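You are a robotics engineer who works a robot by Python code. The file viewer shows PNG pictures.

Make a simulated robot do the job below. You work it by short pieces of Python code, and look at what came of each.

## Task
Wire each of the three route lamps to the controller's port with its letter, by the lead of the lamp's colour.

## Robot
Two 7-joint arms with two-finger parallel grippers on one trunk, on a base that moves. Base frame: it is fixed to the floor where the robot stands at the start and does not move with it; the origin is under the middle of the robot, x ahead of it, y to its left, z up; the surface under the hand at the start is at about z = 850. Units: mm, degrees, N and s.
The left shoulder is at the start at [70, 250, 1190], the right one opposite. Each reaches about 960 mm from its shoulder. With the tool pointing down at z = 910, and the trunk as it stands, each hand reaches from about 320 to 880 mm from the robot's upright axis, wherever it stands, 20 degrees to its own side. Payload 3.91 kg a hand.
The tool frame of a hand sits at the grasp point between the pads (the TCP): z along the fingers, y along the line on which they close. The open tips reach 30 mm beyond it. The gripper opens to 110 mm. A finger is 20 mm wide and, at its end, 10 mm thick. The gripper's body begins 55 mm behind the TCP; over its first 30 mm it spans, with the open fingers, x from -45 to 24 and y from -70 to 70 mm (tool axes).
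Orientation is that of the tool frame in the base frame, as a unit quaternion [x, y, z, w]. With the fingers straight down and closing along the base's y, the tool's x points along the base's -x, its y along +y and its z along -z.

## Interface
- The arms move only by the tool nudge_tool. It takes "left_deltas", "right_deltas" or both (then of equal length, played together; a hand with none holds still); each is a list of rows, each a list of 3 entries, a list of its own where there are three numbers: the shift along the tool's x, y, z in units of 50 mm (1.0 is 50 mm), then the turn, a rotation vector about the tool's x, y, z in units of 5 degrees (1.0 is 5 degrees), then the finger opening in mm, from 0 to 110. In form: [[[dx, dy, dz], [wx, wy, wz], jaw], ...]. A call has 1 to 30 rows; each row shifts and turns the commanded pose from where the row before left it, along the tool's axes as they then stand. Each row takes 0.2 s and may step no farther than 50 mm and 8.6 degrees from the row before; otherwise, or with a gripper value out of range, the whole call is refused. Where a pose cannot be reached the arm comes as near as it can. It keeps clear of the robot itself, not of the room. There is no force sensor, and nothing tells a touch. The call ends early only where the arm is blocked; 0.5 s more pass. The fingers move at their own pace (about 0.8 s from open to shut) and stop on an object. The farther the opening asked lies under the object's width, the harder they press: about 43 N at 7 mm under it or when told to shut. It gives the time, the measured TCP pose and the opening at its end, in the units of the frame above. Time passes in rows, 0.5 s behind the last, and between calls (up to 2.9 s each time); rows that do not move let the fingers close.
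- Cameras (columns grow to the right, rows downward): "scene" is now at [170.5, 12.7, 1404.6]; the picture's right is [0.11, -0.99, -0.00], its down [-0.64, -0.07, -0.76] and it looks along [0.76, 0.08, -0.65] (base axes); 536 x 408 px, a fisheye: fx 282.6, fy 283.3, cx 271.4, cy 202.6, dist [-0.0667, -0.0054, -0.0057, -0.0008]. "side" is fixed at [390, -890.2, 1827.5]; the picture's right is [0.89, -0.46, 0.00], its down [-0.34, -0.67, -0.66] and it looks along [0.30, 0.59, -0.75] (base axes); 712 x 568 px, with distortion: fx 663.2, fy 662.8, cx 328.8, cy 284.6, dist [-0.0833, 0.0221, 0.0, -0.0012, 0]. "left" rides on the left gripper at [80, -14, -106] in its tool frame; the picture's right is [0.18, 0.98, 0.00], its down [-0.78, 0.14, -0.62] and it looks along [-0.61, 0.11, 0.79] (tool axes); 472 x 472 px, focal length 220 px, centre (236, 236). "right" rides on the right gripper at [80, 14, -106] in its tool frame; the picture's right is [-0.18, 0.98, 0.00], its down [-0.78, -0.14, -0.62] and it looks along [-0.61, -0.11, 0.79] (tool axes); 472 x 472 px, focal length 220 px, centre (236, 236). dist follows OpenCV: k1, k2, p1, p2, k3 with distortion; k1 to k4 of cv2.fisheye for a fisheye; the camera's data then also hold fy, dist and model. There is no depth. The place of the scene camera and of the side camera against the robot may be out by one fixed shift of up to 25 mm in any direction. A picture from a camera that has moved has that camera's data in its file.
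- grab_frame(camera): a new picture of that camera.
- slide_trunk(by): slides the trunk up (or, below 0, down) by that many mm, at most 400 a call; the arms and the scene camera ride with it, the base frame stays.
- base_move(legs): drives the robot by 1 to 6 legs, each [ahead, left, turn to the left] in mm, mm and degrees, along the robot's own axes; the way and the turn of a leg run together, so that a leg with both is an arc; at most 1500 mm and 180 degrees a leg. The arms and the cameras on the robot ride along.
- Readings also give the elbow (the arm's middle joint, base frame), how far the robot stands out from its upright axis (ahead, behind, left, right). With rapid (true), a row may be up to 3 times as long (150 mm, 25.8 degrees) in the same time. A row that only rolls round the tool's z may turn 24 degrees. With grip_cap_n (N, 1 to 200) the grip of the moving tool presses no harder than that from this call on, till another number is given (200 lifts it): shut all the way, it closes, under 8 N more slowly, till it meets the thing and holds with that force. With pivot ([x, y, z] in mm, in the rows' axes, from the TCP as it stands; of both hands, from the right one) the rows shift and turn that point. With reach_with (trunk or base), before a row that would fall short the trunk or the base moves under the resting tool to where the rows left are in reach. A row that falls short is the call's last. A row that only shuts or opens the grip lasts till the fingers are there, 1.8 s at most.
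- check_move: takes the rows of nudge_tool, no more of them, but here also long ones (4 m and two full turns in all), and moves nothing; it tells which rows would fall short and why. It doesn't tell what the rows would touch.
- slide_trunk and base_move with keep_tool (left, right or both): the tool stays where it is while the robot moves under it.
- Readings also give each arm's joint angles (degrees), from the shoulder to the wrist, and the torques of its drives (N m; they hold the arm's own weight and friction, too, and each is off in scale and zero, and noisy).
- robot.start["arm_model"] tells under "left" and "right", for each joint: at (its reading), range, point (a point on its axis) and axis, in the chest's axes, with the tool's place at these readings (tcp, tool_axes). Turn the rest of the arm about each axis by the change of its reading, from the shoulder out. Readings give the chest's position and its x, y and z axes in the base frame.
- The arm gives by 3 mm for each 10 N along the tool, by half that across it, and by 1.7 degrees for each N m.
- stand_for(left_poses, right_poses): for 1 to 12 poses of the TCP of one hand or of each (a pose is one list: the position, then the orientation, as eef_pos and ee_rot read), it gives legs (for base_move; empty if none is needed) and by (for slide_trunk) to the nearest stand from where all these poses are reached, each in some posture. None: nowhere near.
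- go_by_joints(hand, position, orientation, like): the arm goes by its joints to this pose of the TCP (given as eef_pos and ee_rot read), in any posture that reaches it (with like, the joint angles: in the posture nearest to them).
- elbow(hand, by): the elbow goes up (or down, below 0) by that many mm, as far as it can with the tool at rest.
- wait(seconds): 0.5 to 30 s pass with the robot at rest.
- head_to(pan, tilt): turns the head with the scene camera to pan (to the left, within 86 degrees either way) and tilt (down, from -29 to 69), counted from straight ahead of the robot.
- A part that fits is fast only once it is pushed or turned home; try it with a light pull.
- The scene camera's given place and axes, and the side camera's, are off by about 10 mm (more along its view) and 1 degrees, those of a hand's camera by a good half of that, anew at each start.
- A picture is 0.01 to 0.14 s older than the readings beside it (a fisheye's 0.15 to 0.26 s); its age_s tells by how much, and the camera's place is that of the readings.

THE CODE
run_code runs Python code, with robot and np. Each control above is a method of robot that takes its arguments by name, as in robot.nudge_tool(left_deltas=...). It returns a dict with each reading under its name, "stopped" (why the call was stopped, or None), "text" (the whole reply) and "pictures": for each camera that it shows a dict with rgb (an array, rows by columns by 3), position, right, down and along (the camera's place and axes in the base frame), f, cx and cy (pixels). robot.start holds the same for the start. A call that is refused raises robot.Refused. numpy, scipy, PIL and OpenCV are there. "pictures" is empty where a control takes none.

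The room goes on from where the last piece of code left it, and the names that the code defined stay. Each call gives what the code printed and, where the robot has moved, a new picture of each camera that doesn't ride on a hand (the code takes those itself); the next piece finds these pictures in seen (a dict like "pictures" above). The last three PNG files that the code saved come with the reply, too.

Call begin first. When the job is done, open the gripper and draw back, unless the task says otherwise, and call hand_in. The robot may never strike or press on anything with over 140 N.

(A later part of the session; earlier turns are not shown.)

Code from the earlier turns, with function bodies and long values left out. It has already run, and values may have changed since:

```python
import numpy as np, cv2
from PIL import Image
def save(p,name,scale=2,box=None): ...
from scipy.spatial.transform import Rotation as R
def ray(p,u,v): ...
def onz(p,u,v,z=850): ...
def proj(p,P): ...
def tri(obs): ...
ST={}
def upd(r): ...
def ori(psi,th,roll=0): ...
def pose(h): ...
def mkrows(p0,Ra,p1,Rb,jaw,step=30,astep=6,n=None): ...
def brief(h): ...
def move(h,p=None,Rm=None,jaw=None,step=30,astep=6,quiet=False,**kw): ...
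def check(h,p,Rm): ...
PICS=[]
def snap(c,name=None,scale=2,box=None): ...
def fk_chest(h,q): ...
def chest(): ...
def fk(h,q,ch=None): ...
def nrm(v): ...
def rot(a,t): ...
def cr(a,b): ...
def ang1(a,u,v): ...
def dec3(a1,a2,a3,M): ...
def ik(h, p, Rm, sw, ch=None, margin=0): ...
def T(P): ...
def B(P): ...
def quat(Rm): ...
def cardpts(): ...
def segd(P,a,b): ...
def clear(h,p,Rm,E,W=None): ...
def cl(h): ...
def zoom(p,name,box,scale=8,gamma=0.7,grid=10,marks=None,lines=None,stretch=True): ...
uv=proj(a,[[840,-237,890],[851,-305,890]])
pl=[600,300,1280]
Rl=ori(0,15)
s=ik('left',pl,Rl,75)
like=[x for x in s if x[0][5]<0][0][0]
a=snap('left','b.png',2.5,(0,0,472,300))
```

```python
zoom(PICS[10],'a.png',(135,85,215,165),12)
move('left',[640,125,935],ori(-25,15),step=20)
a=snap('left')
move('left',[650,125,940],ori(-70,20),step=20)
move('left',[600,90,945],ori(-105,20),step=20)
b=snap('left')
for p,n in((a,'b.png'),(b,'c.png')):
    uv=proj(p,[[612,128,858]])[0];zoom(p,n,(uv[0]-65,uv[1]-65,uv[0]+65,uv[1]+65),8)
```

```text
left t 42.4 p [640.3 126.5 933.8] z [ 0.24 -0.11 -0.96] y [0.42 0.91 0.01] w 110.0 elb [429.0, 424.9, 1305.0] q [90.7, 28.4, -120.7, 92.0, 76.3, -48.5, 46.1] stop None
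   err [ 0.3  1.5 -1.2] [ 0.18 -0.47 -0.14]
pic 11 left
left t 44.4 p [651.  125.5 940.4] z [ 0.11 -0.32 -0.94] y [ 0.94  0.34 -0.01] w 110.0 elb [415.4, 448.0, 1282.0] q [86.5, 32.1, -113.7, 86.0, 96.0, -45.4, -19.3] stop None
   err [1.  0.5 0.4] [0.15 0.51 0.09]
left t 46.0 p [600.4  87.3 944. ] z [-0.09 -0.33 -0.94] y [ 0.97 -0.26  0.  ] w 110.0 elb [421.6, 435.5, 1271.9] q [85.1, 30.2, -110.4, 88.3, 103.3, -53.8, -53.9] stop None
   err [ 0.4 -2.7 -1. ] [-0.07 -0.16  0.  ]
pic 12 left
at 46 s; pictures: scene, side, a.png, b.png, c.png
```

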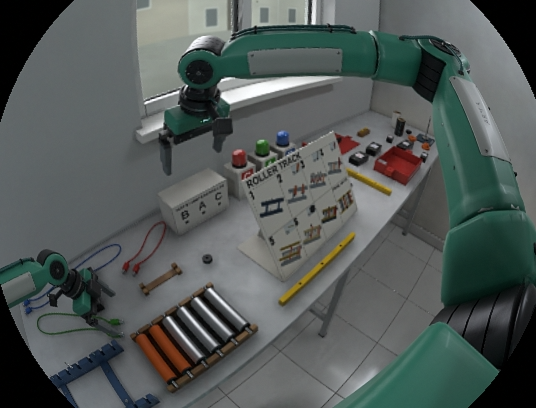

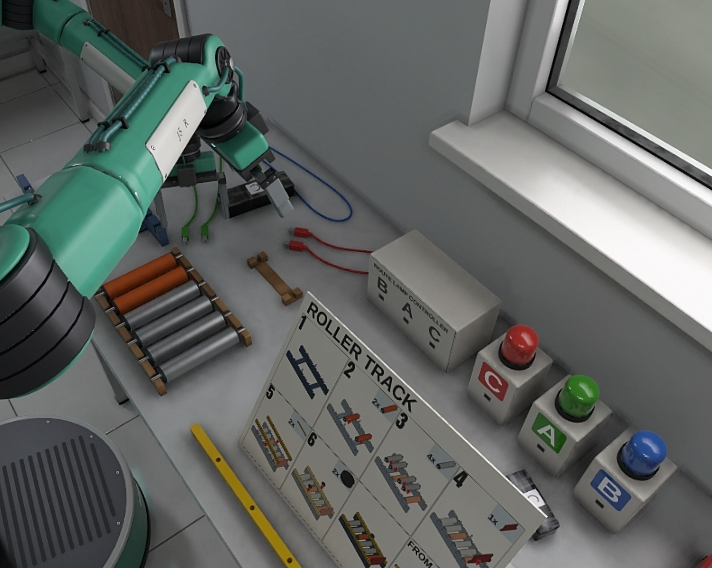

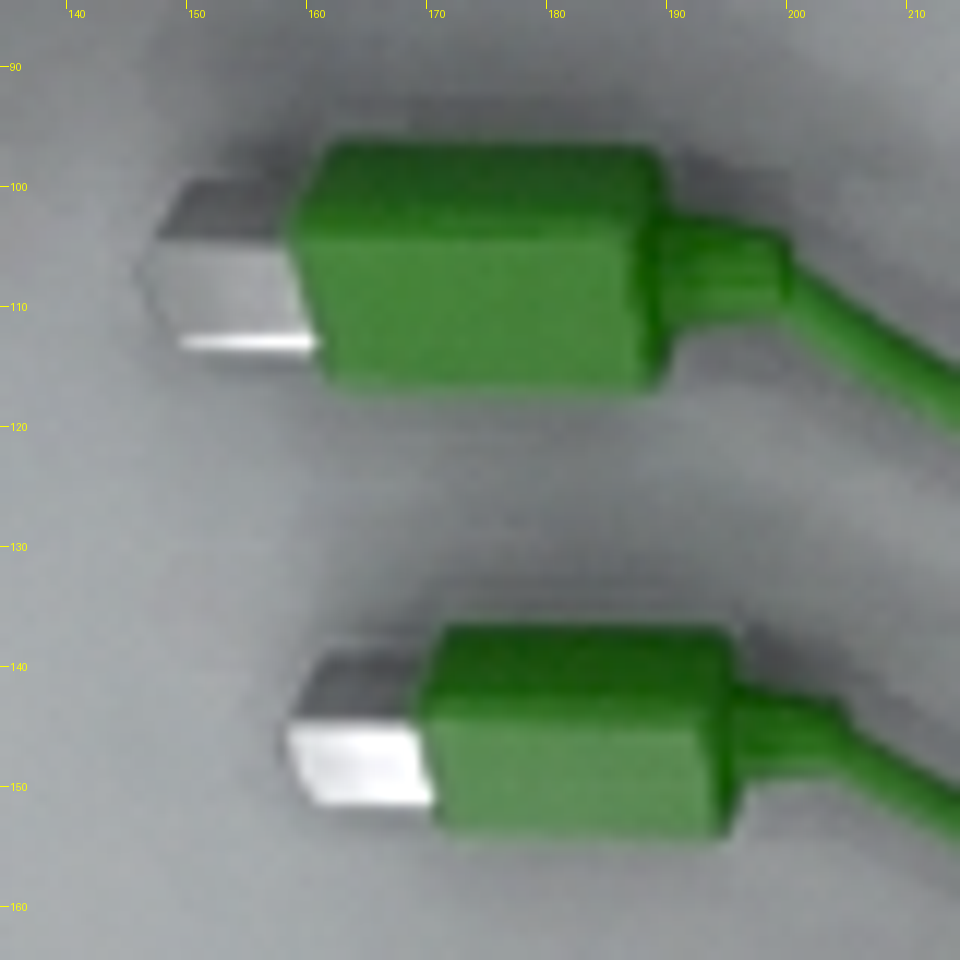

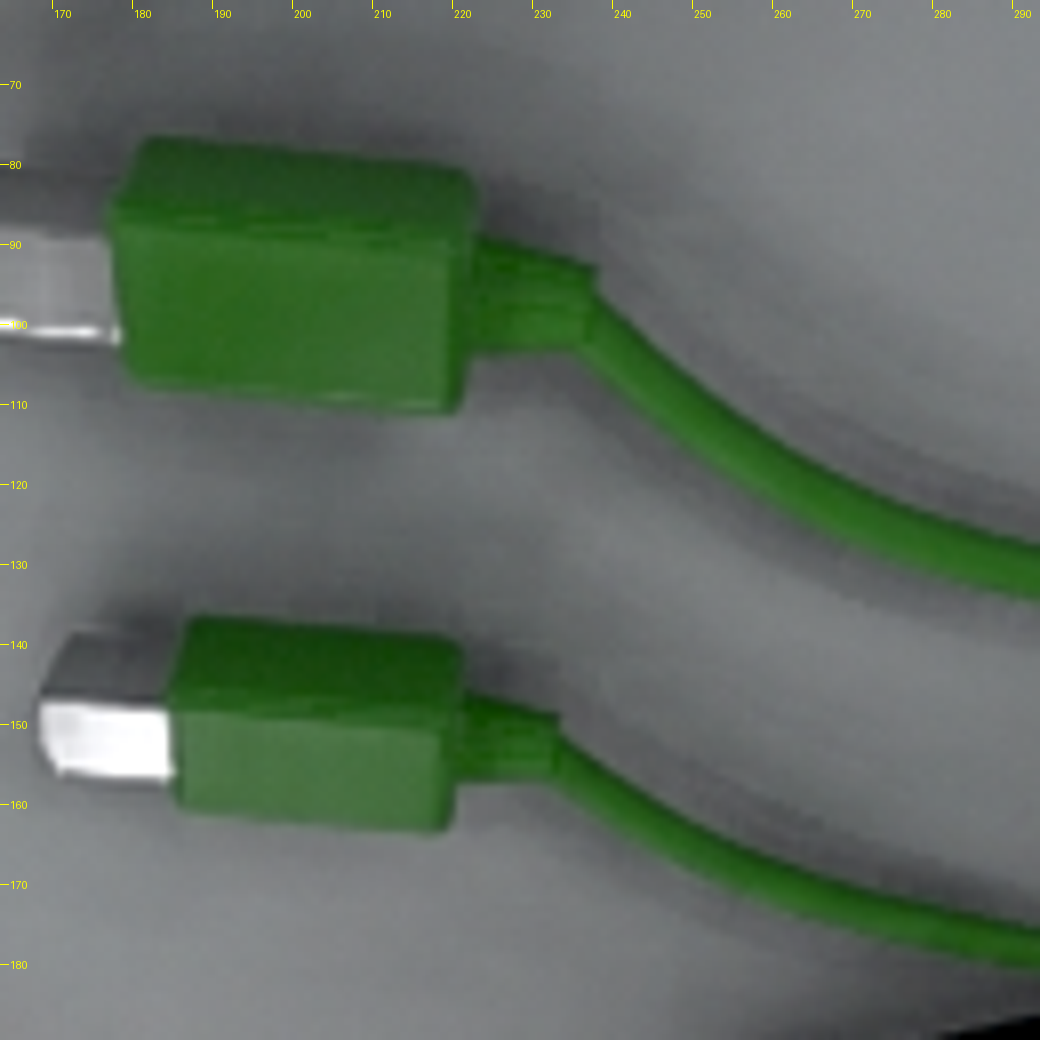

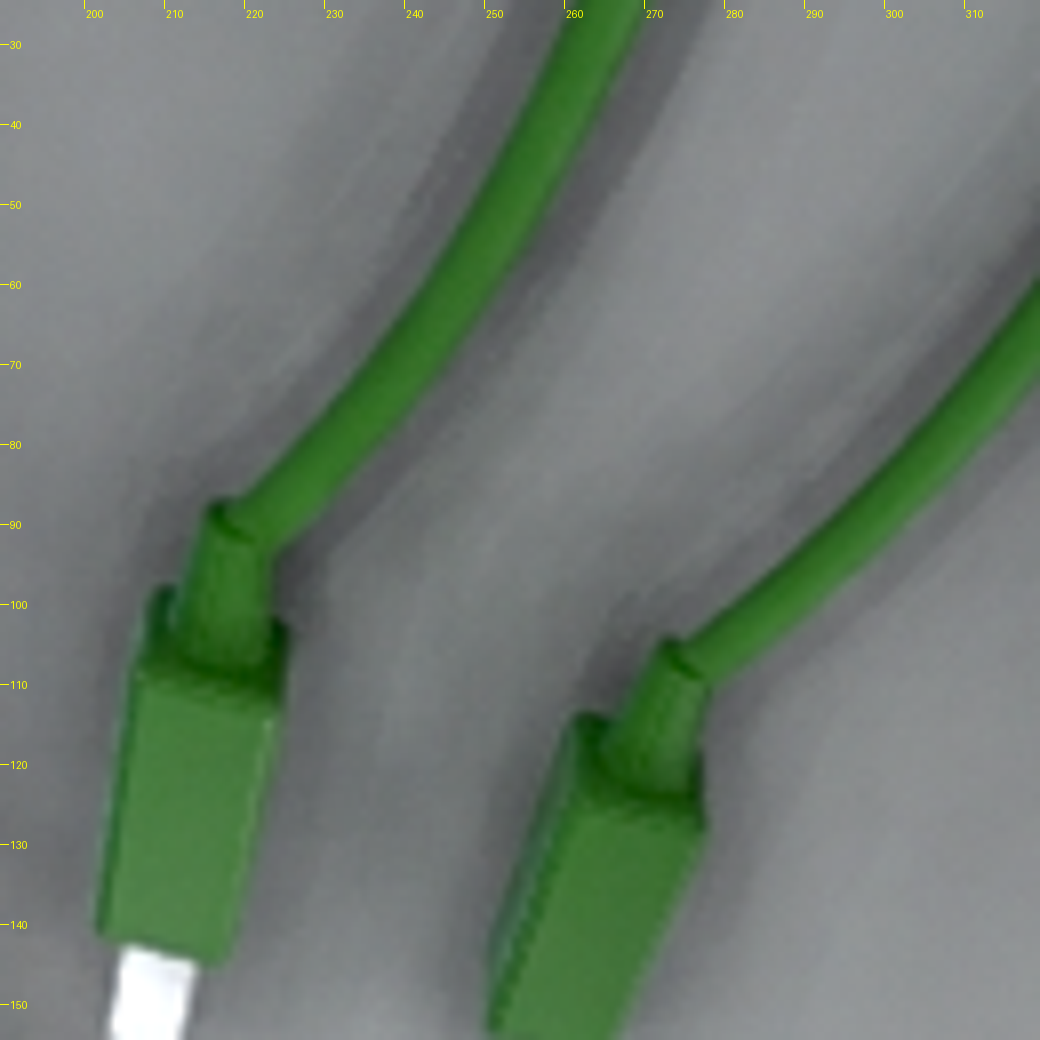

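```python
move('left',[650,130,1020],ori(-70,15))
move('left',[780,120,1000],ori(-75,20))
a=snap('left')
move('left',[830,150,960],ori(-75,30),step=20)
a=snap('left','a.png',2.5,(0,0,472,300))
move('left',[790,180,1000],ori(-20,15))
snap('left')
move('left',[780,200,990],ori(35,20))
b=snap('left','b.png',2.5,(0,0,472,300))
move('left',[790,480,990],ori(45,15))
b=snap('left','c.png',2.5,(0,0,472,300))
```

```text
left t 47.7 p [ 651.   130.9 1020.8] z [ 0.09 -0.24 -0.97] y [ 0.94  0.34 -0.  ] w 110.0 elb [415.3, 452.6, 1334.5] q [96.3, 33.0, -113.9, 90.4, 99.8, -55.0, -16.6] stop None
   err [1.  0.9 0.8] [-0.03  0.03  0.21]
left t 49.2 p [779.1 119.  998.6] z [ 0.09 -0.33 -0.94] y [ 0.97  0.26 -0.  ] w 110.0 elb [447.2, 370.5, 1273.1] q [85.8, 20.3, -103.7, 55.3, 110.2, -60.4, -46.2] stop None
   err [-0.9 -1.  -1.4] [-0.12  0.03 -0.24]
pic 13 left
left t 51.0 p [829.6 150.5 961. ] z [ 0.13 -0.48 -0.87] y [0.97 0.25 0.  ] w 110.0 elb [449.2, 331.7, 1218.5] q [77.6, 14.8, -94.5, 31.9, 118.7, -61.5, -68.4] stop None
   err [-0.4  0.5  1. ] [ 0.01 -0.01 -0.28]
pic 14 left
left t 53.6 p [788.9 179.9 999.9] z [ 0.24 -0.09 -0.97] y [ 0.34  0.94 -0.  ] w 110.0 elb [444.4, 384.7, 1322.3] q [94.3, 22.0, -119.6, 62.4, 102.3, -52.9, 18.9] stop None
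   err [-1.1 -0.1 -0.1] [-0.05  0.2   0.36]
pic 15 left
left t 56.1 p [779.3 199.8 989.7] z [ 0.29  0.2  -0.94] y [-0.57  0.82 -0.  ] w 110.0 elb [451.3, 365.6, 1329.5] q [95.3, 19.3, -123.3, 65.7, 86.3, -60.5, 86.3] stop None
   err [-0.7 -0.2 -0.3] [ 0.08 -0.4   0.11]
pic 16 left
left t 59.4 p [792.5 482.5 993.3] z [ 0.18  0.18 -0.97] y [-0.7   0.71  0.  ] w 110.0 elb [402.4, 475.4, 1300.7] q [89.8, 36.2, -117.6, 46.6, 96.4, -61.4, 57.3] stop None
   err [2.5 2.5 3.3] [ 0.01  0.34 -0.16]
pic 17 left
at 59 s; pictures: scene, side, a.png, b.png, c.png
```

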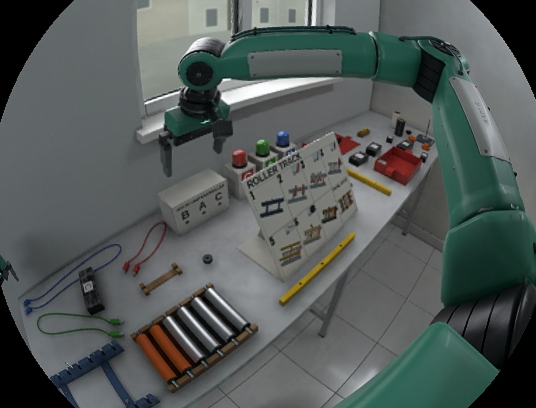

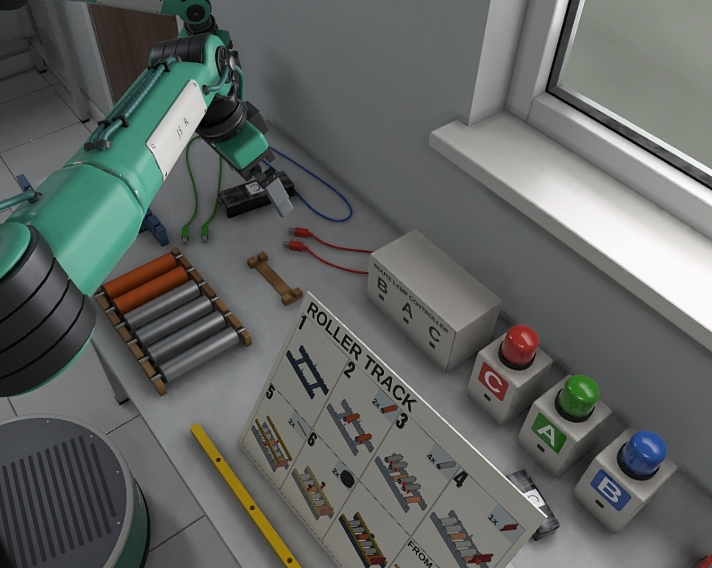

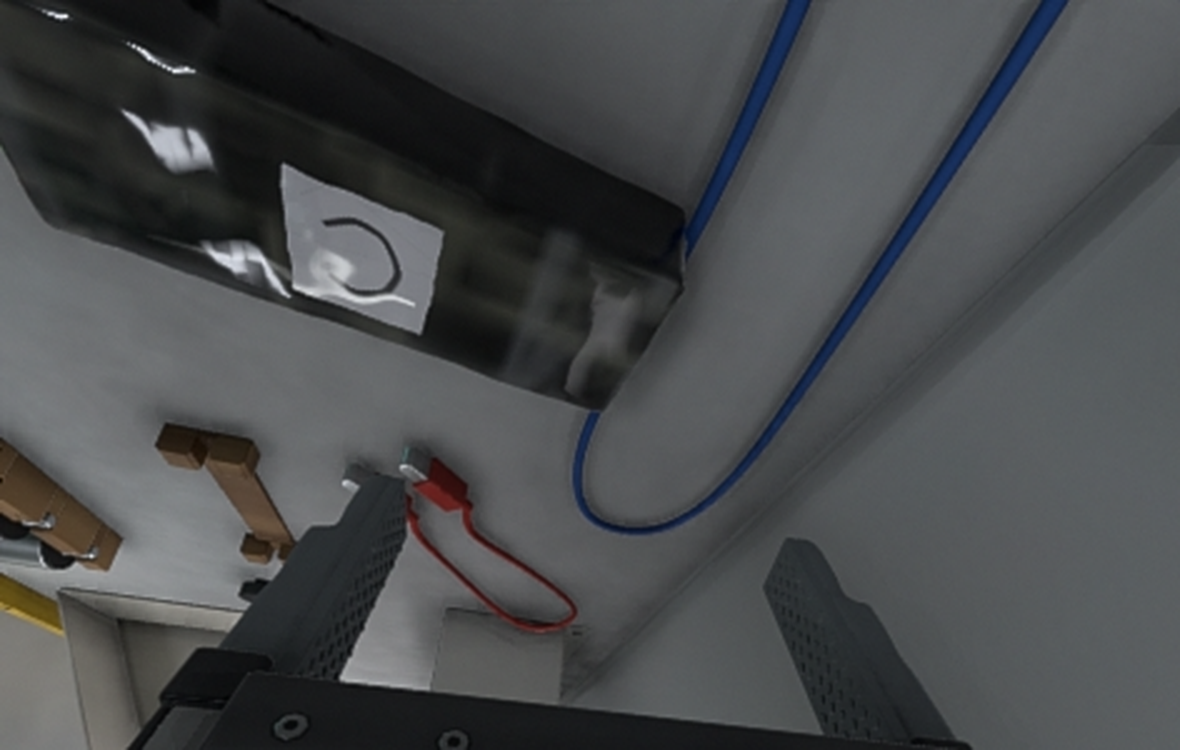

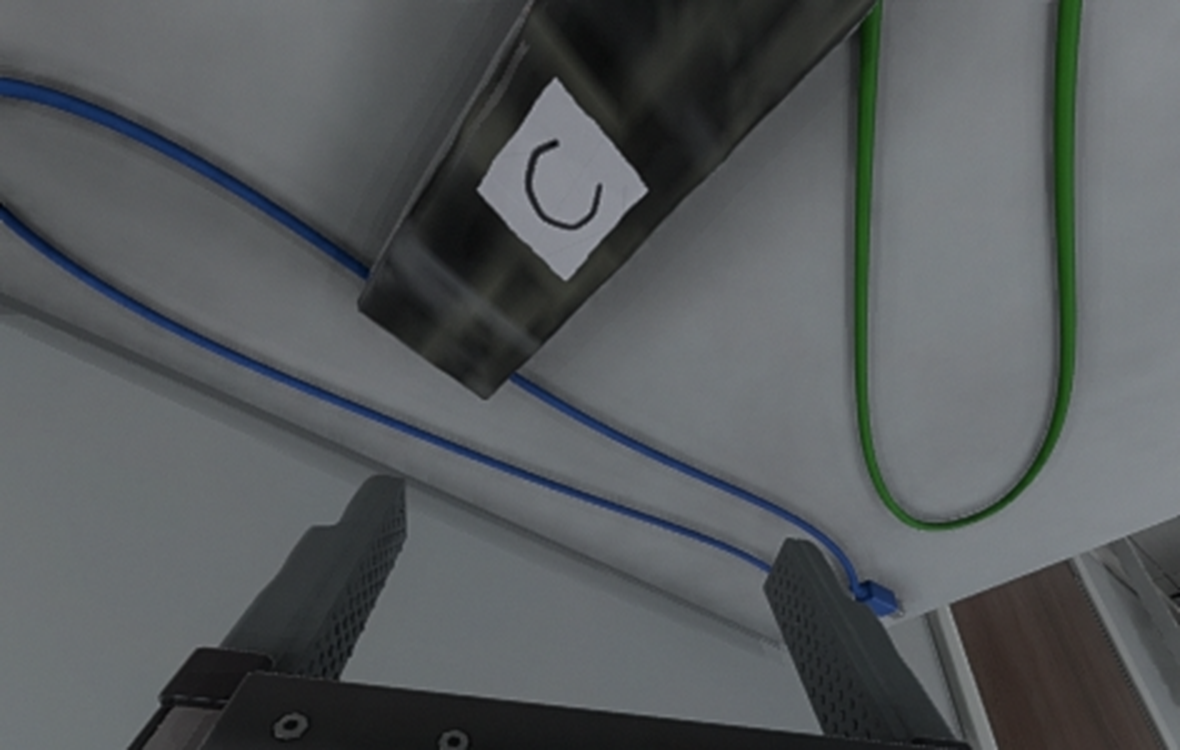

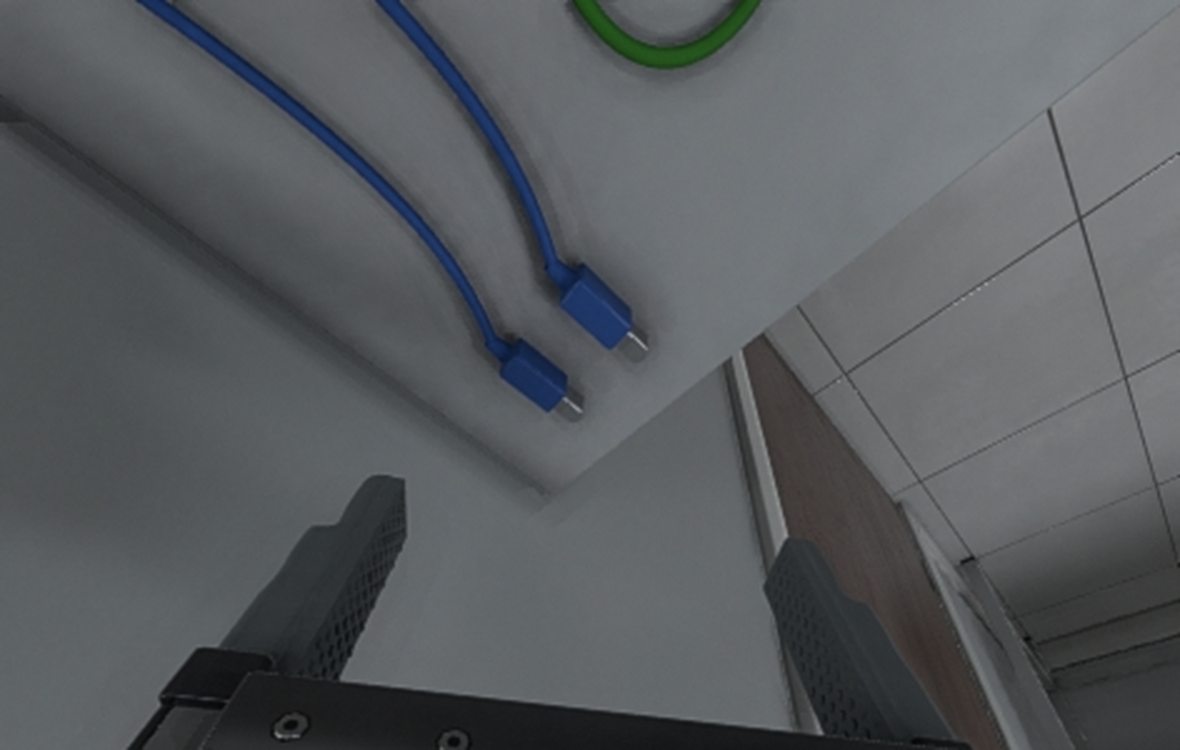

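```python
from scipy.optimize import least_squares
from scipy.ndimage import map_coordinates,gaussian_filter
from scipy.spatial import ConvexHull
move('left',[700,400,1150],ori(10,15))
for p in PICS[:3]+PICS[9:12]:
    print(p['cam'],p['tR'].T@(p['position']-p['tp']),(p['tR'].T@np.array(p['along'])).round(4))
CAL={'left':np.zeros(6),'right':np.zeros(6)}
def cal(p,c=None,dp=None):
    # corrected camera: shift and turn in the tool frame
    if p.get('cam') not in CAL: return p
    c=CAL[p['cam']] if c is None else c
    q=dict(p);Rt=p['tR'];dR=R.from_rotvec(Rt@np.radians(c[3:])).as_matrix()
    q['position']=p['position']+Rt@c[:3]
    if dp is not None:
        d2=R.from_rotvec(np.radians(dp[3:])).as_matrix();q['position']=p['tp']+d2@(q['position']-p['tp'])+dp[:3];dR=d2@dR
    for k in('right','down','along'): q[k]=dR@p[k]
    return q
def edgepts(img,poly,n=8,rng=3.5,pol=1,trim=0.15,thr=0):
    # img is higher inside (pol=1) ; poly: closed list of 2D points
    poly=np.array(poly);c=poly.mean(0);out=[]
    for i in range(len(poly)):
        a,b=poly[i],poly[(i+1)%len(poly)];d=nrm(b-a);nn=np.array([d[1],-d[0]])
        if nn@(a-c)<0: nn=-nn
        pts=[]
        for t in np.linspace(trim,1-trim,n):
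            s=np.arange(-rng-0.5,rng+0.51,0.25);P=a+(b-a)*t+s[:,None]*nn
            v=map_coordinates(img,[P[:,1],P[:,0]],order=3,mode='nearest',prefilter=False)*pol
            g=v[:-4]-v[4:];k=g.argmax()
            if 0<k<len(g)-1 and g[k]>thr:
                w=np.clip(g-0.5*g[k],0,None)*(abs(np.arange(len(g))-k)<=5)
                pts.append(a+(b-a)*t+(w@s[2:-2]/w.sum())*nn)
        out.append(np.array(pts))
    return out
def quadfit(img,poly,pol=1,rng=3.5,trim=0.15):
    poly=np.array(poly,float)
    for it in range(3):
        E=edgepts(img,poly,pol=pol,rng=rng if it==0 else 2,trim=trim);L=[]
        for e in E:
            if len(e)<3: return None
            vx,vy,x,y=cv2.fitLine(e.astype(np.float32),cv2.DIST_HUBER,0.3,0.01,0.01).ravel();L.append(np.array([vy,-vx,vx*y-vy*x]))
        poly=np.array([(lambda h:h[:2]/h[2])(np.cross(L[i-1],L[i])) for i in range(len(L))])
    return poly
def gray(p): return p['rgb'].astype(float).mean(2)
lab14=np.array([(282,163),(444,231),(420,334),(293,289)])/2.5-0.3
lab16=np.array([(648,188),(566,281),(478,188),(555,77)])/2.5-0.3
LAB=np.array([tri([(PICS[14],*lab14[i]),(PICS[16],*lab16[i])])[0] for i in range(4)]);print(LAB)
OBS=[]
for i in (0,2,9,10,13,14,15,16):
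    p=PICS[i];uv=proj(p,LAB)
    if uv.min()<3 or uv.max()>468: print(i,'out');continue
    q=quadfit(gray(p),uv,rng=6)
    print(i,None if q is None else (q-uv).round(1).tolist())
    if q is not None: OBS+=[(i,'lab%d'%k,q[k]) for k in range(4)]
```

```text
left t 61.4 p [ 699.5  397.7 1146. ] z [ 0.26  0.05 -0.96] y [-0.17  0.98  0.  ] w 110.0 elb [313.8, 553.1, 1393.5] q [111.4, 51.6, -118.6, 85.9, 93.3, -68.0, 43.0] stop None
   err [-0.5 -2.3 -4. ] [ 0.1  -0.45  0.08]
right [  80.33   17.13 -106.24] [-0.61 -0.11  0.79]
right [  80.35   14.46 -105.77] [-0.61 -0.11  0.79]
right [  80.86   13.62 -106.42] [-0.61 -0.11  0.79]
left [  80.69  -13.79 -103.82] [-0.61  0.11  0.79]
left [  79.25  -14.43 -104.87] [-0.61  0.11  0.79]
left [  79.99  -12.52 -106.14] [-0.6   0.11  0.79]
[[743.09 171.94 894.81]
 [776.33 173.72 895.64]
 [775.47 141.07 895.29]
 [743.77 140.26 895.7 ]]
0 out
2 None
9 [[1.9, -3.1], [1.9, -1.5], [0.6, -1.2], [0.9, -2.8]]
10 [[-2.4, -5.7], [-1.9, -4.3], [-2.8, -3.4], [-3.3, -4.9]]
13 None
14 [[4.2, 6.0], [4.3, 4.5], [3.9, 4.2], [4.7, 3.9]]
15 [[-0.3, -2.6], [0.1, -0.8], [-0.7, 0.2], [-0.8, -1.5]]
16 [[5.1, -2.6], [2.8, -1.2], [2.1, -1.6], [4.1, -2.8]]
at 61 s; pictures: scene, side
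```

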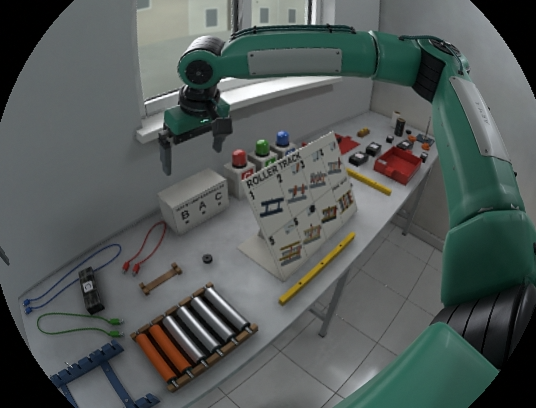

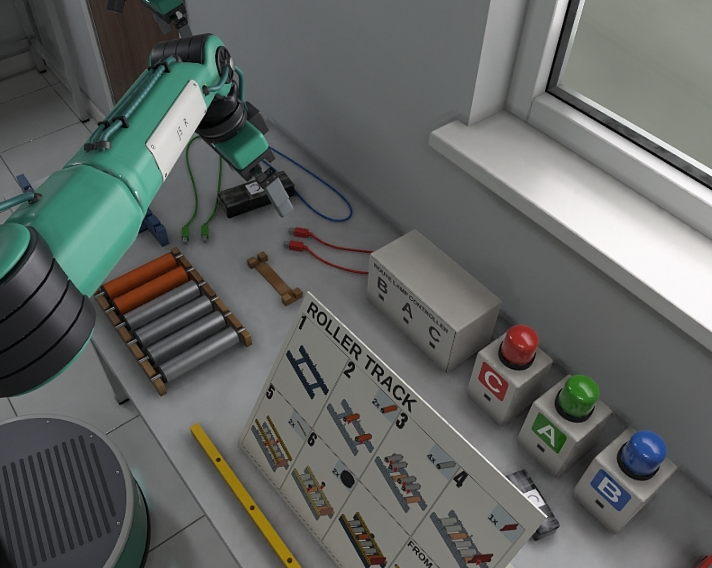

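```python
def camrel(h):
    p=robot.grab_frame(camera=h)['pictures'][h];tp,tR=pose(h)
    return tp,tR.T@(p['position']-tp),p['position']
for k in range(3):
    upd(robot.wait(seconds=0.5));print(*camrel('left'),ST['left_ee_rot'],ST['chest position'],ST['robot x, y, heading'])
for d in ([0,0,-20],[20,0,0],[0,-20,0]):
    t=pose('left')[0]+d
    move('left',t,quiet=True);print('target',t);print(*camrel('left'))
    for k in range(2):
        upd(robot.wait(seconds=0.5));print(*camrel('left'),ST['left_ee_rot'],ST['chest position'],ST['robot x, y, heading'])
for k in range(4):
    upd(robot.nudge_tool(left_deltas=[[[0,0,0],[0,0,0],110]]));print(*camrel('left'))
```

```text
[ 697.8  399.1 1146.3] [  81.2   -14.12 -106.1 ] [ 595.4  366.9 1227.1] [-0.085, 0.987, 0.012, 0.133] [4.6, 0.8, 1306.3] [0.0, -3.1, 0.0]
[ 697.9  398.9 1146.4] [  81.19  -14.02 -106.1 ] [ 595.5  366.8 1227.2] [-0.085, 0.987, 0.012, 0.133] [4.7, 0.7, 1306.3] [0.0, -3.1, 0.0]
[ 698.   398.9 1146.4] [  81.19  -14.02 -106.1 ] [ 595.6  366.8 1227.2] [-0.085, 0.987, 0.012, 0.133] [4.8, 0.7, 1306.3] [0.0, -3.1, 0.0]
target [ 698.   398.9 1126.4]
[ 698.7  399.2 1126.9] [  78.97  -15.41 -105.91] [ 598.7  366.1 1208.1]
[ 698.7  399.1 1126.9] [  78.95  -15.31 -105.9 ] [ 598.7  366.1 1208.1] [-0.085, 0.987, 0.012, 0.133] [4.8, 0.7, 1306.3] [0.0, -3.1, 0.0]
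[ 698.7  399.1 1126.9] [  78.95  -15.31 -105.9 ] [ 598.7  366.1 1208.1] [-0.085, 0.987, 0.012, 0.133] [4.8, 0.7, 1306.3] [0.0, -3.1, 0.0]
target [ 718.7  399.1 1126.9]
[ 718.7  397.2 1127.8] [  79.51  -14.75 -105.02] [ 618.3  364.7 1208. ]
[ 719.7  397.3 1128. ] [  80.23  -15.43 -104.45] [ 618.8  364.4 1207.5] [-0.084, 0.987, 0.011, 0.133] [6.1, 0.4, 1308.9] [0.0, -3.1, 0.0]
[ 719.6  397.5 1128.2] [  80.46  -15.25 -104.22] [ 618.7  364.6 1207.6] [-0.084, 0.988, 0.012, 0.132] [6.0, 0.5, 1308.9] [0.0, -3.1, 0.0]
target [ 719.6  377.5 1128.2]
[ 717.2  377.5 1127.7] [  78.97  -14.29 -106.45] [ 617.   345.5 1209.6]
[ 719.2  377.4 1128. ] [  79.89  -14.69 -105.2 ] [ 618.5  345.1 1208.5] [-0.084, 0.988, 0.012, 0.132] [6.0, 0.3, 1308.9] [0.0, -3.1, 0.0]
[ 719.1  377.6 1128.1] [  79.91  -14.69 -105.1 ] [ 618.4  345.3 1208.5] [-0.084, 0.988, 0.012, 0.132] [5.9, 0.4, 1308.9] [0.0, -3.1, 0.0]
[ 719.1  377.7 1128.1] [  79.93  -14.79 -105.11] [ 618.4  345.3 1208.5]
[ 719.1  377.7 1128.1] [  79.93  -14.79 -105.11] [ 618.4  345.3 1208.5]
[ 719.1  377.7 1128.1] [  79.93  -14.79 -105.11] [ 618.4  345.3 1208.5]
[ 719.1  377.7 1128.1] [  79.93  -14.79 -105.11] [ 618.4  345.3 1208.5]
at 70 s; pictures: scene, side
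```

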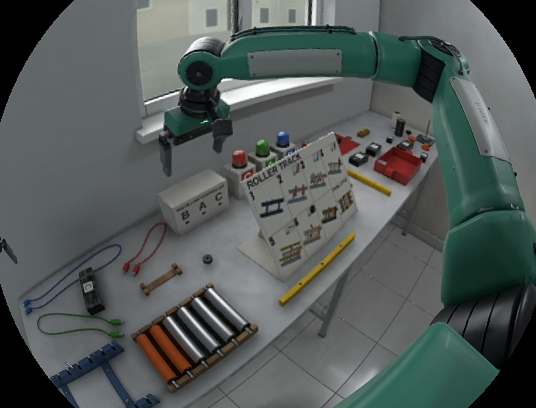

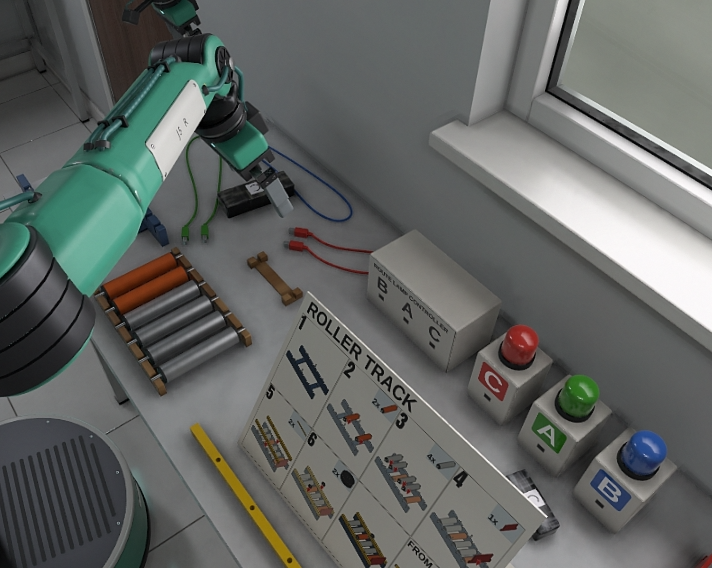

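```python
def chroma(p,col):
    a=p['rgb'].astype(float);i='rgb'.index(col[0]);s=a.sum(2)+30
    return (a[...,i]-(a.sum(2)-a[...,i])/2)
def boxpts(L,W,H,c=1.0):
    out=[]
    for sx in(0,1):
        for sy in(-1,1):
            for sz in(-1,1):
                for k in range(3):
                    e=np.full(3,c);e[k]=0
                    out.append([(-e[0]) if sx else (-L+e[0]),sy*(W/2-e[1]),sz*(H/2-e[2])])
    return np.array(out)
def hull2(uv): return uv[ConvexHull(uv).vertices]
def sdist(poly,P):
    d=np.roll(poly,-1,0)-poly;n=np.stack([d[:,1],-d[:,0]],1);n/=np.linalg.norm(n,axis=1)[:,None]+1e-9
    return ((P[:,None,:]-poly[None])*n[None]).sum(2).max(1)
def cyl(x0,x1,r): return np.array([[x,r*np.cos(a),r*np.sin(a)] for x in(x0,x1) for a in np.linspace(0,2*np.pi,9)[:-1]])
def silh(p,img,o,Rp,dims,rng=4,excl=(),thr=4):
    poly=hull2(proj(p,boxpts(*dims)@Rp.T+o))
    ex=[hull2(proj(p,cyl(-dims[0],-dims[0]-14,4.5)@Rp.T+o)),hull2(proj(p,(boxpts(15,9,13,0.1)+[15,0,0])@Rp.T+o))]+list(excl)
    pts=[]
    for i in range(len(poly)):
        a,b=poly[i],poly[(i+1)%len(poly)];l=np.linalg.norm(b-a)
        if l<4: continue
        d=(b-a)/l;nn=np.array([d[1],-d[0]])
        for t in np.arange(1,l-0.9,2):
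            c=a+d*t
            if c.min()<6 or c.max()>465 or any(sdist(e,c[None])[0]<1 for e in ex): continue
            s=np.arange(-rng-1,rng+1.01,0.25);P=c+s[:,None]*nn
            v=map_coordinates(img,[P[:,1],P[:,0]],order=1,mode='nearest')
            g=v[:-4]-v[4:];out=v[4:];k=(g*(out<0.6*v.max())).argmax()
            if 0<k<len(g)-1 and g[k]>thr:
                w=np.clip(g-0.5*g[k],0,None)*(abs(np.arange(len(g))-k)<=6)
                pts.append(c+(w@s[2:-2]/w.sum())*nn)
    return np.array(pts).reshape(-1,2)
def Rz(a): return R.from_euler('z',a,degrees=True).as_matrix()
# first guesses
def guess(p,front,back,z=866):
    f=onz(p,*front,z);b=onz(p,*back,z);d=f-b;return [f[0],f[1],np.degrees(np.arctan2(d[1],d[0]))],np.linalg.norm(d)
PL={}
for k,(i,f,b) in {'r1':(4,(254,88),(259,126)),'r2':(4,(184,109),(200,142)),'g1':(11,(185,154),(219,156)),'g2':(11,(178,97),(220,100)),'b1':(17,(559/2.5,398/2.5),(507/2.5,364/2.5)),'b2':(17,(622/2.5,338/2.5),(569/2.5,291/2.5))}.items():
    PL[k],l=guess(PICS[i],f,b);print(k,np.round(PL[k],1),l)
PORT={'B':[840,-237,890],'A':[851,-305,890],'C':[863,-371,890],'lC':[882,-499,890],'lA':[904,-612,890],'lB':[923,-725,890]}
def portquad(c,psi=10,w=13,h=10):
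    v=Rz(psi)[:,1];z=np.array([0,0,1.]);return np.array([np.array(c)+v*w/2*a+z*h/2*b for a,b in((1,1),(-1,1),(-1,-1),(1,-1))])
def blob(p,uv,rad=7):
    g=gaussian_filter(gray(p),1.0);x,y=np.round(uv).astype(int)
    if min(x,y)<rad+12 or max(x,y)>460-rad: return None
    sub=(g-gaussian_filter(g,4))[y-rad:y+rad+1,x-rad:x+rad+1];j,i=np.unravel_index(sub.argmin(),sub.shape)
    return np.array([x-rad+i,y-rad+j],float)
def portcen(p,c,psi=10,rad=4,w=13,h=10):
    q=proj(p,portquad(c,psi,w,h));m=blob(p,q.mean(0),rad)
    if m is None: return None
    g=gray(p);yy,xx=np.mgrid[:472,:472];r=int(np.ptp(q,axis=0).max()/2+6)
    for it in range(4):
        x,y=np.round(m).astype(int);sl=(slice(y-r,y+r+1),slice(x-r,x+r+1))
        P=np.stack([xx[sl].ravel(),yy[sl].ravel()],1).astype(float);d=sdist(hull2(q-q.mean(0)+m),P);v=g[sl].ravel()
        bg=np.median(v[(d>1.5)&(d<3)]);fg=np.percentile(v[d<0],30)
        wt=np.clip((bg-v)/(bg-fg),0,1)*(d<1.8);wt[wt<0.15]=0;m=wt@P/wt.sum()
    return m,wt.sum()/cv2.contourArea(q.astype(np.float32)),(bg-fg)/bg
for i,ks in {0:PORT,1:PORT,2:['B','A','C'],5:['B','A','C','lC'],6:['B','A','C','lC'],7:['B','lC','lA'],8:['B','A','C','lC']}.items():
    for k in ks:
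        m=portcen(PICS[i],PORT[k])
        if m is None: continue
        print(i,k,m[0],m[0]-proj(PICS[i],PORT[k])[0],round(m[1],2),round(m[2],2))
save(PICS[6],'a.png',2.5,(0,0,472,300));save(PICS[8],'b.png',2.5,(0,0,472,300))
```

```text
r1 [786.9  21.6 138.1] 24.648448573540453
r2 [762.2  -8.1 138. ] 24.913949817090096
g1 [ 620.5   90.8 -107.6] 25.883478679680266
g2 [ 583.4  104.  -108.2] 25.97127145816986
b1 [827.3 497.8 108.4] 25.44893808917711
b2 [790.8 490.7 104.1] 26.377278592378225
0 B [265.06 145.06] [-1.07 -0.09] 0.89 0.76
0 A [235.06 149.4 ] [-0.51  0.09] 0.89 0.77
0 C [205.74 153.7 ] [-0.76 -0.09] 0.95 0.74
0 lC [150.1  161.85] [-1.35  1.25] 0.95 0.7
0 lA [103.38 168.66] [-1.77  0.3 ] 0.94 0.68
0 lB [ 58.15 175.27] [-1.82  0.52] 1.0 0.63
1 B [320.93 124.46] [-0.92  0.16] 0.95 0.71
1 A [287.89 129.6 ] [-0.36  0.42] 0.93 0.72
1 C [255.72 134.57] [-0.53  0.15] 0.91 0.75
1 lC [195.43 143.94] [-0.79  1.59] 0.97 0.69
1 lA [144.75 151.82] [-0.83  0.5 ] 0.96 0.7
1 lB [ 95.94 159.39] [-0.68  0.69] 0.94 0.65
2 B [151.2  191.67] [-1.83 -0.25] 1.0 0.63
2 A [131.14 204.91] [-1.3  -0.15] 0.99 0.62
2 C [113.66 216.31] [-1.59 -0.32] 1.05 0.54
5 B [160.45 146.76] [ 0.09 -0.88] 0.93 0.75
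5 A [121.36 160.92] [ 0.77 -0.71] 0.95 0.71
5 C [ 86.26 173.65] [-0.26 -0.73] 0.97 0.67
5 lC [ 27.4  194.97] [0.19 0.69] 1.01 0.59
6 B [204.77 178.14] [ 0.02 -0.52] 0.95 0.74
6 A [157.99 194.38] [ 1.06 -0.49] 0.95 0.74
6 C [118.69 208.06] [ 0.15 -0.43] 0.95 0.73
6 lC [ 57.72 229.26] [0.95 0.61] 0.99 0.61
7 B [225.01 218.4 ] [ 1.01 -1.61] 0.94 0.75
7 lC [ 49.72 263.28] [ 1.58 -0.59] 0.85 0.99
8 B [161.4  191.54] [-0.94 -1.63] 0.93 0.77
8 A [114.75 199.33] [-0.03 -1.45] 0.95 0.75
8 C [ 70.29 206.8 ] [-1.   -1.57] 0.95 0.73
at 70 s; pictures: a.png, b.png
```

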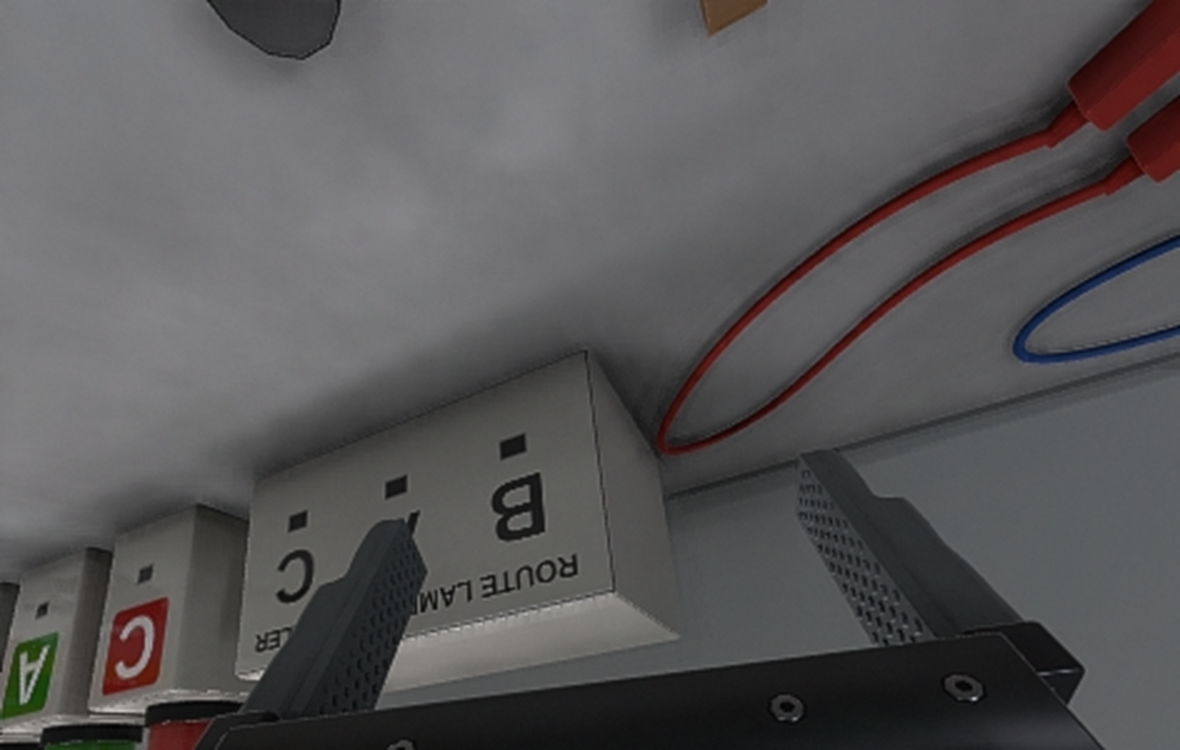

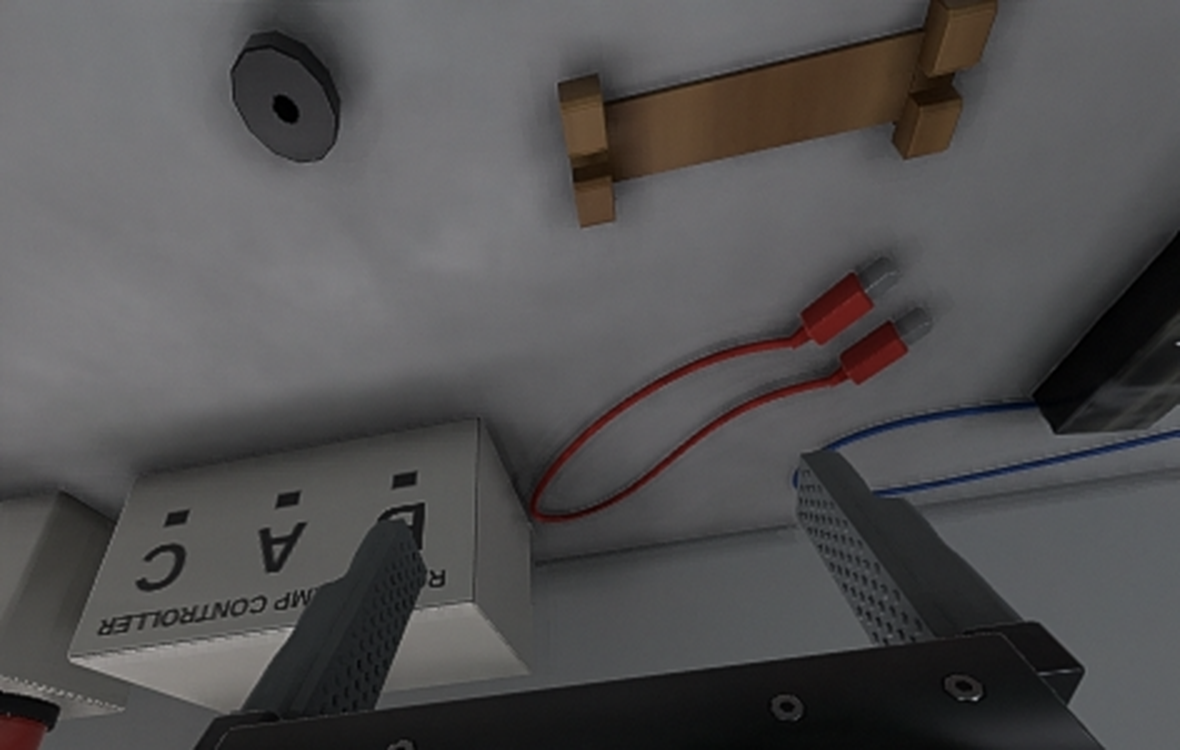

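```python
OBS=[o for o in OBS if o[1].startswith('lab')]
for i,ks in {0:PORT,1:PORT,2:['B','A','C'],5:['B','A','C','lC'],6:['B','A','C','lC'],7:['B','lC'],8:['B','A','C']}.items():
    for k in ks: OBS.append((i,k,portcen(PICS[i],PORT[k])[0]))
# hand-picked corners (in the 2.5x pictures)
def addobs(i,k,u,v,s=2.5): OBS.append((i,k,np.array([(u+0.5)/s-0.5,(v+0.5)/s-0.5])))
for i,u,v in ((5,467,297),(6,586,350),(7,651,428),(8,478,418),(2,419,429),(4,441,571),(3,435,520)): addobs(i,'cBL',u,v)
for i,u,v in ((5,468,466),(6,613,591),(8,475,600),(0,727,411),(1,888,358)): addobs(i,'cTL',u,v)
for i,u,v in ((5,550,553),(6,682,638),(8,532,672),(2,500,596)): addobs(i,'cTBL',u,v)
for i,u,v in ((5,145,565),(8,68,658),(0,466,446),(1,598,400),(2,241,629)): addobs(i,'cTR',u,v)
for i,u,v in ((0,698,143),(1,881,54),(2,219,301),(3,155,465),(4,88,579),(8,286,108),(10,93,594)): addobs(i,'nut',u,v)
for k,(u,v) in enumerate([(932,43),(928,132),(855,163),(852,85)]): pass
VIS={'r1':[2,3,4,5,8,9,10,0,1],'r2':[2,3,4,5,8,9,10,0,1],'g1':[9,10,11,12],'g2':[9,10,11,12],'b1':[17],'b2':[17,9]}
dims=np.array([26,12,16.]);ZT=851.
DP={}
def runBA(OBS,PL,VIS,dims,ZT,iters=3,rng0=6):
    names=sorted({o[1] for o in OBS});ids=sorted({o[0] for o in OBS}|{i for v in VIS.values() for i in v});pk=list(VIS)
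    X={n:tri([(cal(PICS[i]),*uv) for i,k,uv in OBS if k==n])[0] for n in names}
    x=np.r_[CAL['left'],CAL['right'],dims,ZT,np.concatenate([PL[k] for k in pk]),np.concatenate([X[n] for n in names]),np.concatenate([DP.get(i,np.zeros(6)) for i in ids])]
    def unpack(x):
        c={'left':x[:6],'right':x[6:12]};o=16;pl={k:x[o+3*j:o+3*j+3] for j,k in enumerate(pk)};o+=3*len(pk)
        X={k:x[o+3*j:o+3*j+3] for j,k in enumerate(names)};o+=3*len(names);dp={k:x[o+6*j:o+6*j+6] for j,k in enumerate(ids)}
        return c,x[12:15],x[15],pl,X,dp
    for it in range(iters):
        c,dm,zt,pl,X,dp=unpack(x);SI=[]
        for k in pk:
            for i in VIS[k]:
                p=cal(PICS[i],c[PICS[i]['cam']],dp[i]);e=silh(p,chroma(p,k),np.r_[pl[k][:2],zt+dm[2]/2],Rz(pl[k][2]),dm,rng=rng0 if it<2 else 2.5)
                if len(e)>3: SI.append((k,i,e))
        def res(x,v=False):
            c,dm,zt,pl,X,dp=unpack(x);cams={i:cal(PICS[i],c[PICS[i]['cam']],dp[i]) for i in ids};r=[]
            for i,k,uv in OBS: r.append((proj(cams[i],X[k])[0]-uv)/(0.2 if k in PORT else 0.45))
            bp=boxpts(*dm)
            for k,i,e in SI: r.append(sdist(hull2(proj(cams[i],bp@Rz(pl[k][2]).T+np.r_[pl[k][:2],zt+dm[2]/2])),e)/0.6)
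            if v: return r
            for h in c: r.append(c[h]/np.array([4,4,4,.5,.5,.5]))
            for i in ids: r.append(dp[i]/np.array([.9,.9,.9,.15,.15,.15]))
            if 'cBL' in X: r.append([(X['cBL'][2]-zt)/0.5])
            return np.concatenate(r)
        s=least_squares(res,x,loss='soft_l1',f_scale=2,max_nfev=12,x_scale='jac');x=s.x
        print(it,s.cost,len(s.fun))
    c,dm,zt,pl,X,dp=unpack(x);sd_=np.sqrt(np.diag(np.linalg.inv(s.jac.T@s.jac)))
    print('cal',c,'\nsd',sd_[:16],'\ndims',dm,'zt',zt)
    return c,dm,zt,pl,X,dp,SI
import time;t0=time.time()
c,dm,zt,pl,X,dp,SI=runBA(OBS,PL,VIS,dims,ZT,4)
print(time.time()-t0)
for k in pl: print(k,pl[k])
for k in X: print(k,X[k],T(X[k]))
for k in dp: print(k,dp[k])
```

```text
0 308.27935942963734 934
1 289.0358290783455 990
2 92.31194233694075 1007
3 85.9167944606074 990
cal {'left': array([ 6.16, -2.14, -6.56, -0.11, -0.  ,  0.16]), 'right': array([-0.53, -3.7 , -4.56, -0.49,  0.27, -0.25])} 
sd [1.23 0.88 2.39 0.18 0.2  0.16 1.86 1.09 2.18 0.12 0.15 0.16 0.4  0.09 0.19 2.5 ] 
dims [27.23 13.37 14.77] zt 852.7682564398734
62.599453926086426
r1 [783.58  20.1  139.69]
r2 [757.96 -10.39 139.38]
g1 [ 613.62   88.9  -109.8 ]
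g2 [ 576.15  102.67 -109.97]
b1 [826.99 494.92 102.86]
b2 [788.16 485.96 102.4 ]
A [ 849.73 -304.85  890.77] [ 783.88 -447.77  890.77]
B [ 837.75 -237.83  891.17] [ 783.72 -379.69  891.17]
C [ 861.63 -371.73  890.45] [ 783.99 -515.7   890.45]
cBL [ 832.98 -197.88  852.99] [ 785.97 -339.52  852.99]
cTBL [ 935.06 -179.33  970.79] [ 889.72 -338.98  970.79]
cTL [ 832.62 -198.07  969.61] [ 785.57 -339.65  969.61]
cTR [ 870.92 -411.25  968.72] [ 786.28 -556.24  968.72]
lA [ 903.75 -614.41  891.27] [ 783.33 -762.01  891.27]
lB [ 924.27 -727.82  890.24] [ 783.84 -877.26  890.24]
lC [ 884.49 -501.69  890.22] [ 783.94 -647.66  890.22]
lab0 [737.55 170.66 887.45] [755.98  40.   887.45]
lab1 [774.47 172.48 887.72] [792.65  35.37 887.72]
lab2 [773.76 136.86 888.1 ] [785.77   0.41 888.1 ]
lab3 [739.01 136.46 888.13] [751.48   6.06 888.13]
nut [ 685.43 -233.79  867.89] [ 634.42 -349.26  867.89]
0 [ 0.15 -0.1  -0.21  0.04  0.01  0.05]
1 [-0.13 -0.2   0.   -0.07  0.02 -0.03]
2 [ 0.27  0.96  0.01  0.03 -0.05  0.04]
3 [ 0.41 -0.99 -0.91 -0.04 -0.04 -0.01]
4 [-1.09 -0.08  0.88 -0.01  0.05 -0.05]
5 [ 0.22 -0.64 -0.23  0.06 -0.01  0.01]
6 [-0.51  0.56 -0.28 -0.01  0.1  -0.02]
7 [-0.08 -0.36 -0.13 -0.03  0.   -0.01]
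8 [-0.17  1.04  0.92  0.07  0.01  0.06]
9 [ 0.04  0.06  0.63  0.02  0.09 -0.  ]
10 [-0.28  0.2  -0.31 -0.08 -0.02 -0.01]
11 [ 0.19 -1.96 -1.69 -0.05 -0.05  0.03]
12 [ 0.86  0.46  0.52  0.01 -0.06 -0.02]
14 [-0.02  0.56 -0.07  0.02 -0.02 -0.04]
15 [ 0.23 -0.3   0.15 -0.02 -0.01  0.01]
16 [ 0.25  0.22  0.18  0.   -0.02  0.03]
17 [-0.41  0.1   0.21  0.01  0.04 -0.  ]
at 70 s; pictures: none, as the robot has not moved
```

```python
CAL.update({k:v.copy() for k,v in c.items()});DP.update(dp);PL.update(pl);dims=dm.copy();ZT=zt;XW=dict(X)
def cp(i): return cal(PICS[i],None,DP.get(i))
def boxlines(x0,x1,W,H):
    C=np.array([[x,y,z] for x in(x0,x1) for y in(-W/2,W/2) for z in(-H/2,H/2)])
    return [C[[a,b]] for a in range(8) for b in range(a+1,8) if bin(a^b).count('1')==1]
def ov(i,k,name,tip=(12,8,10),hw=40,scale=7,on=True):
    p=cp(i);o=np.r_[PL[k][:2],ZT+dims[2]/2];Rp=Rz(PL[k][2])
    L=[proj(p,l@Rp.T+o) for l in boxlines(0,*tip)]+[hull2(proj(p,boxpts(*dims)@Rp.T+o))]
    uv=proj(p,o+Rp[:,0]*-3)[0]
    return zoom(p,name,(uv[0]-hw,uv[1]-hw,uv[0]+hw,uv[1]+hw),scale,lines=L if on else None)
def sheet(ims,name,nc=3):
    w=max(i.width for i in ims);h=max(i.height for i in ims);S=Image.new('RGB',(w*nc,h*((len(ims)+nc-1)//nc)))
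    for j,i in enumerate(ims): S.paste(i,(j%nc*w,j//nc*h))
    S.save(name)
import os;os.makedirs('/tmp/z',exist_ok=True)
sheet([ov(i,k,'/tmp/z/t.png',scale=6.5) for i,k in((4,'r1'),(4,'r2'),(11,'g1'),(11,'g2'),(12,'g2'),(14,'r1'))],'a.png')
sheet([ov(i,k,'/tmp/z/t.png',scale=6.5,on=False) for i,k in((4,'r1'),(4,'r2'),(11,'g1'),(11,'g2'),(12,'g2'),(14,'r1'))],'b.png')
```

```text
at 70 s; pictures: a.png, t.png, b.png
```

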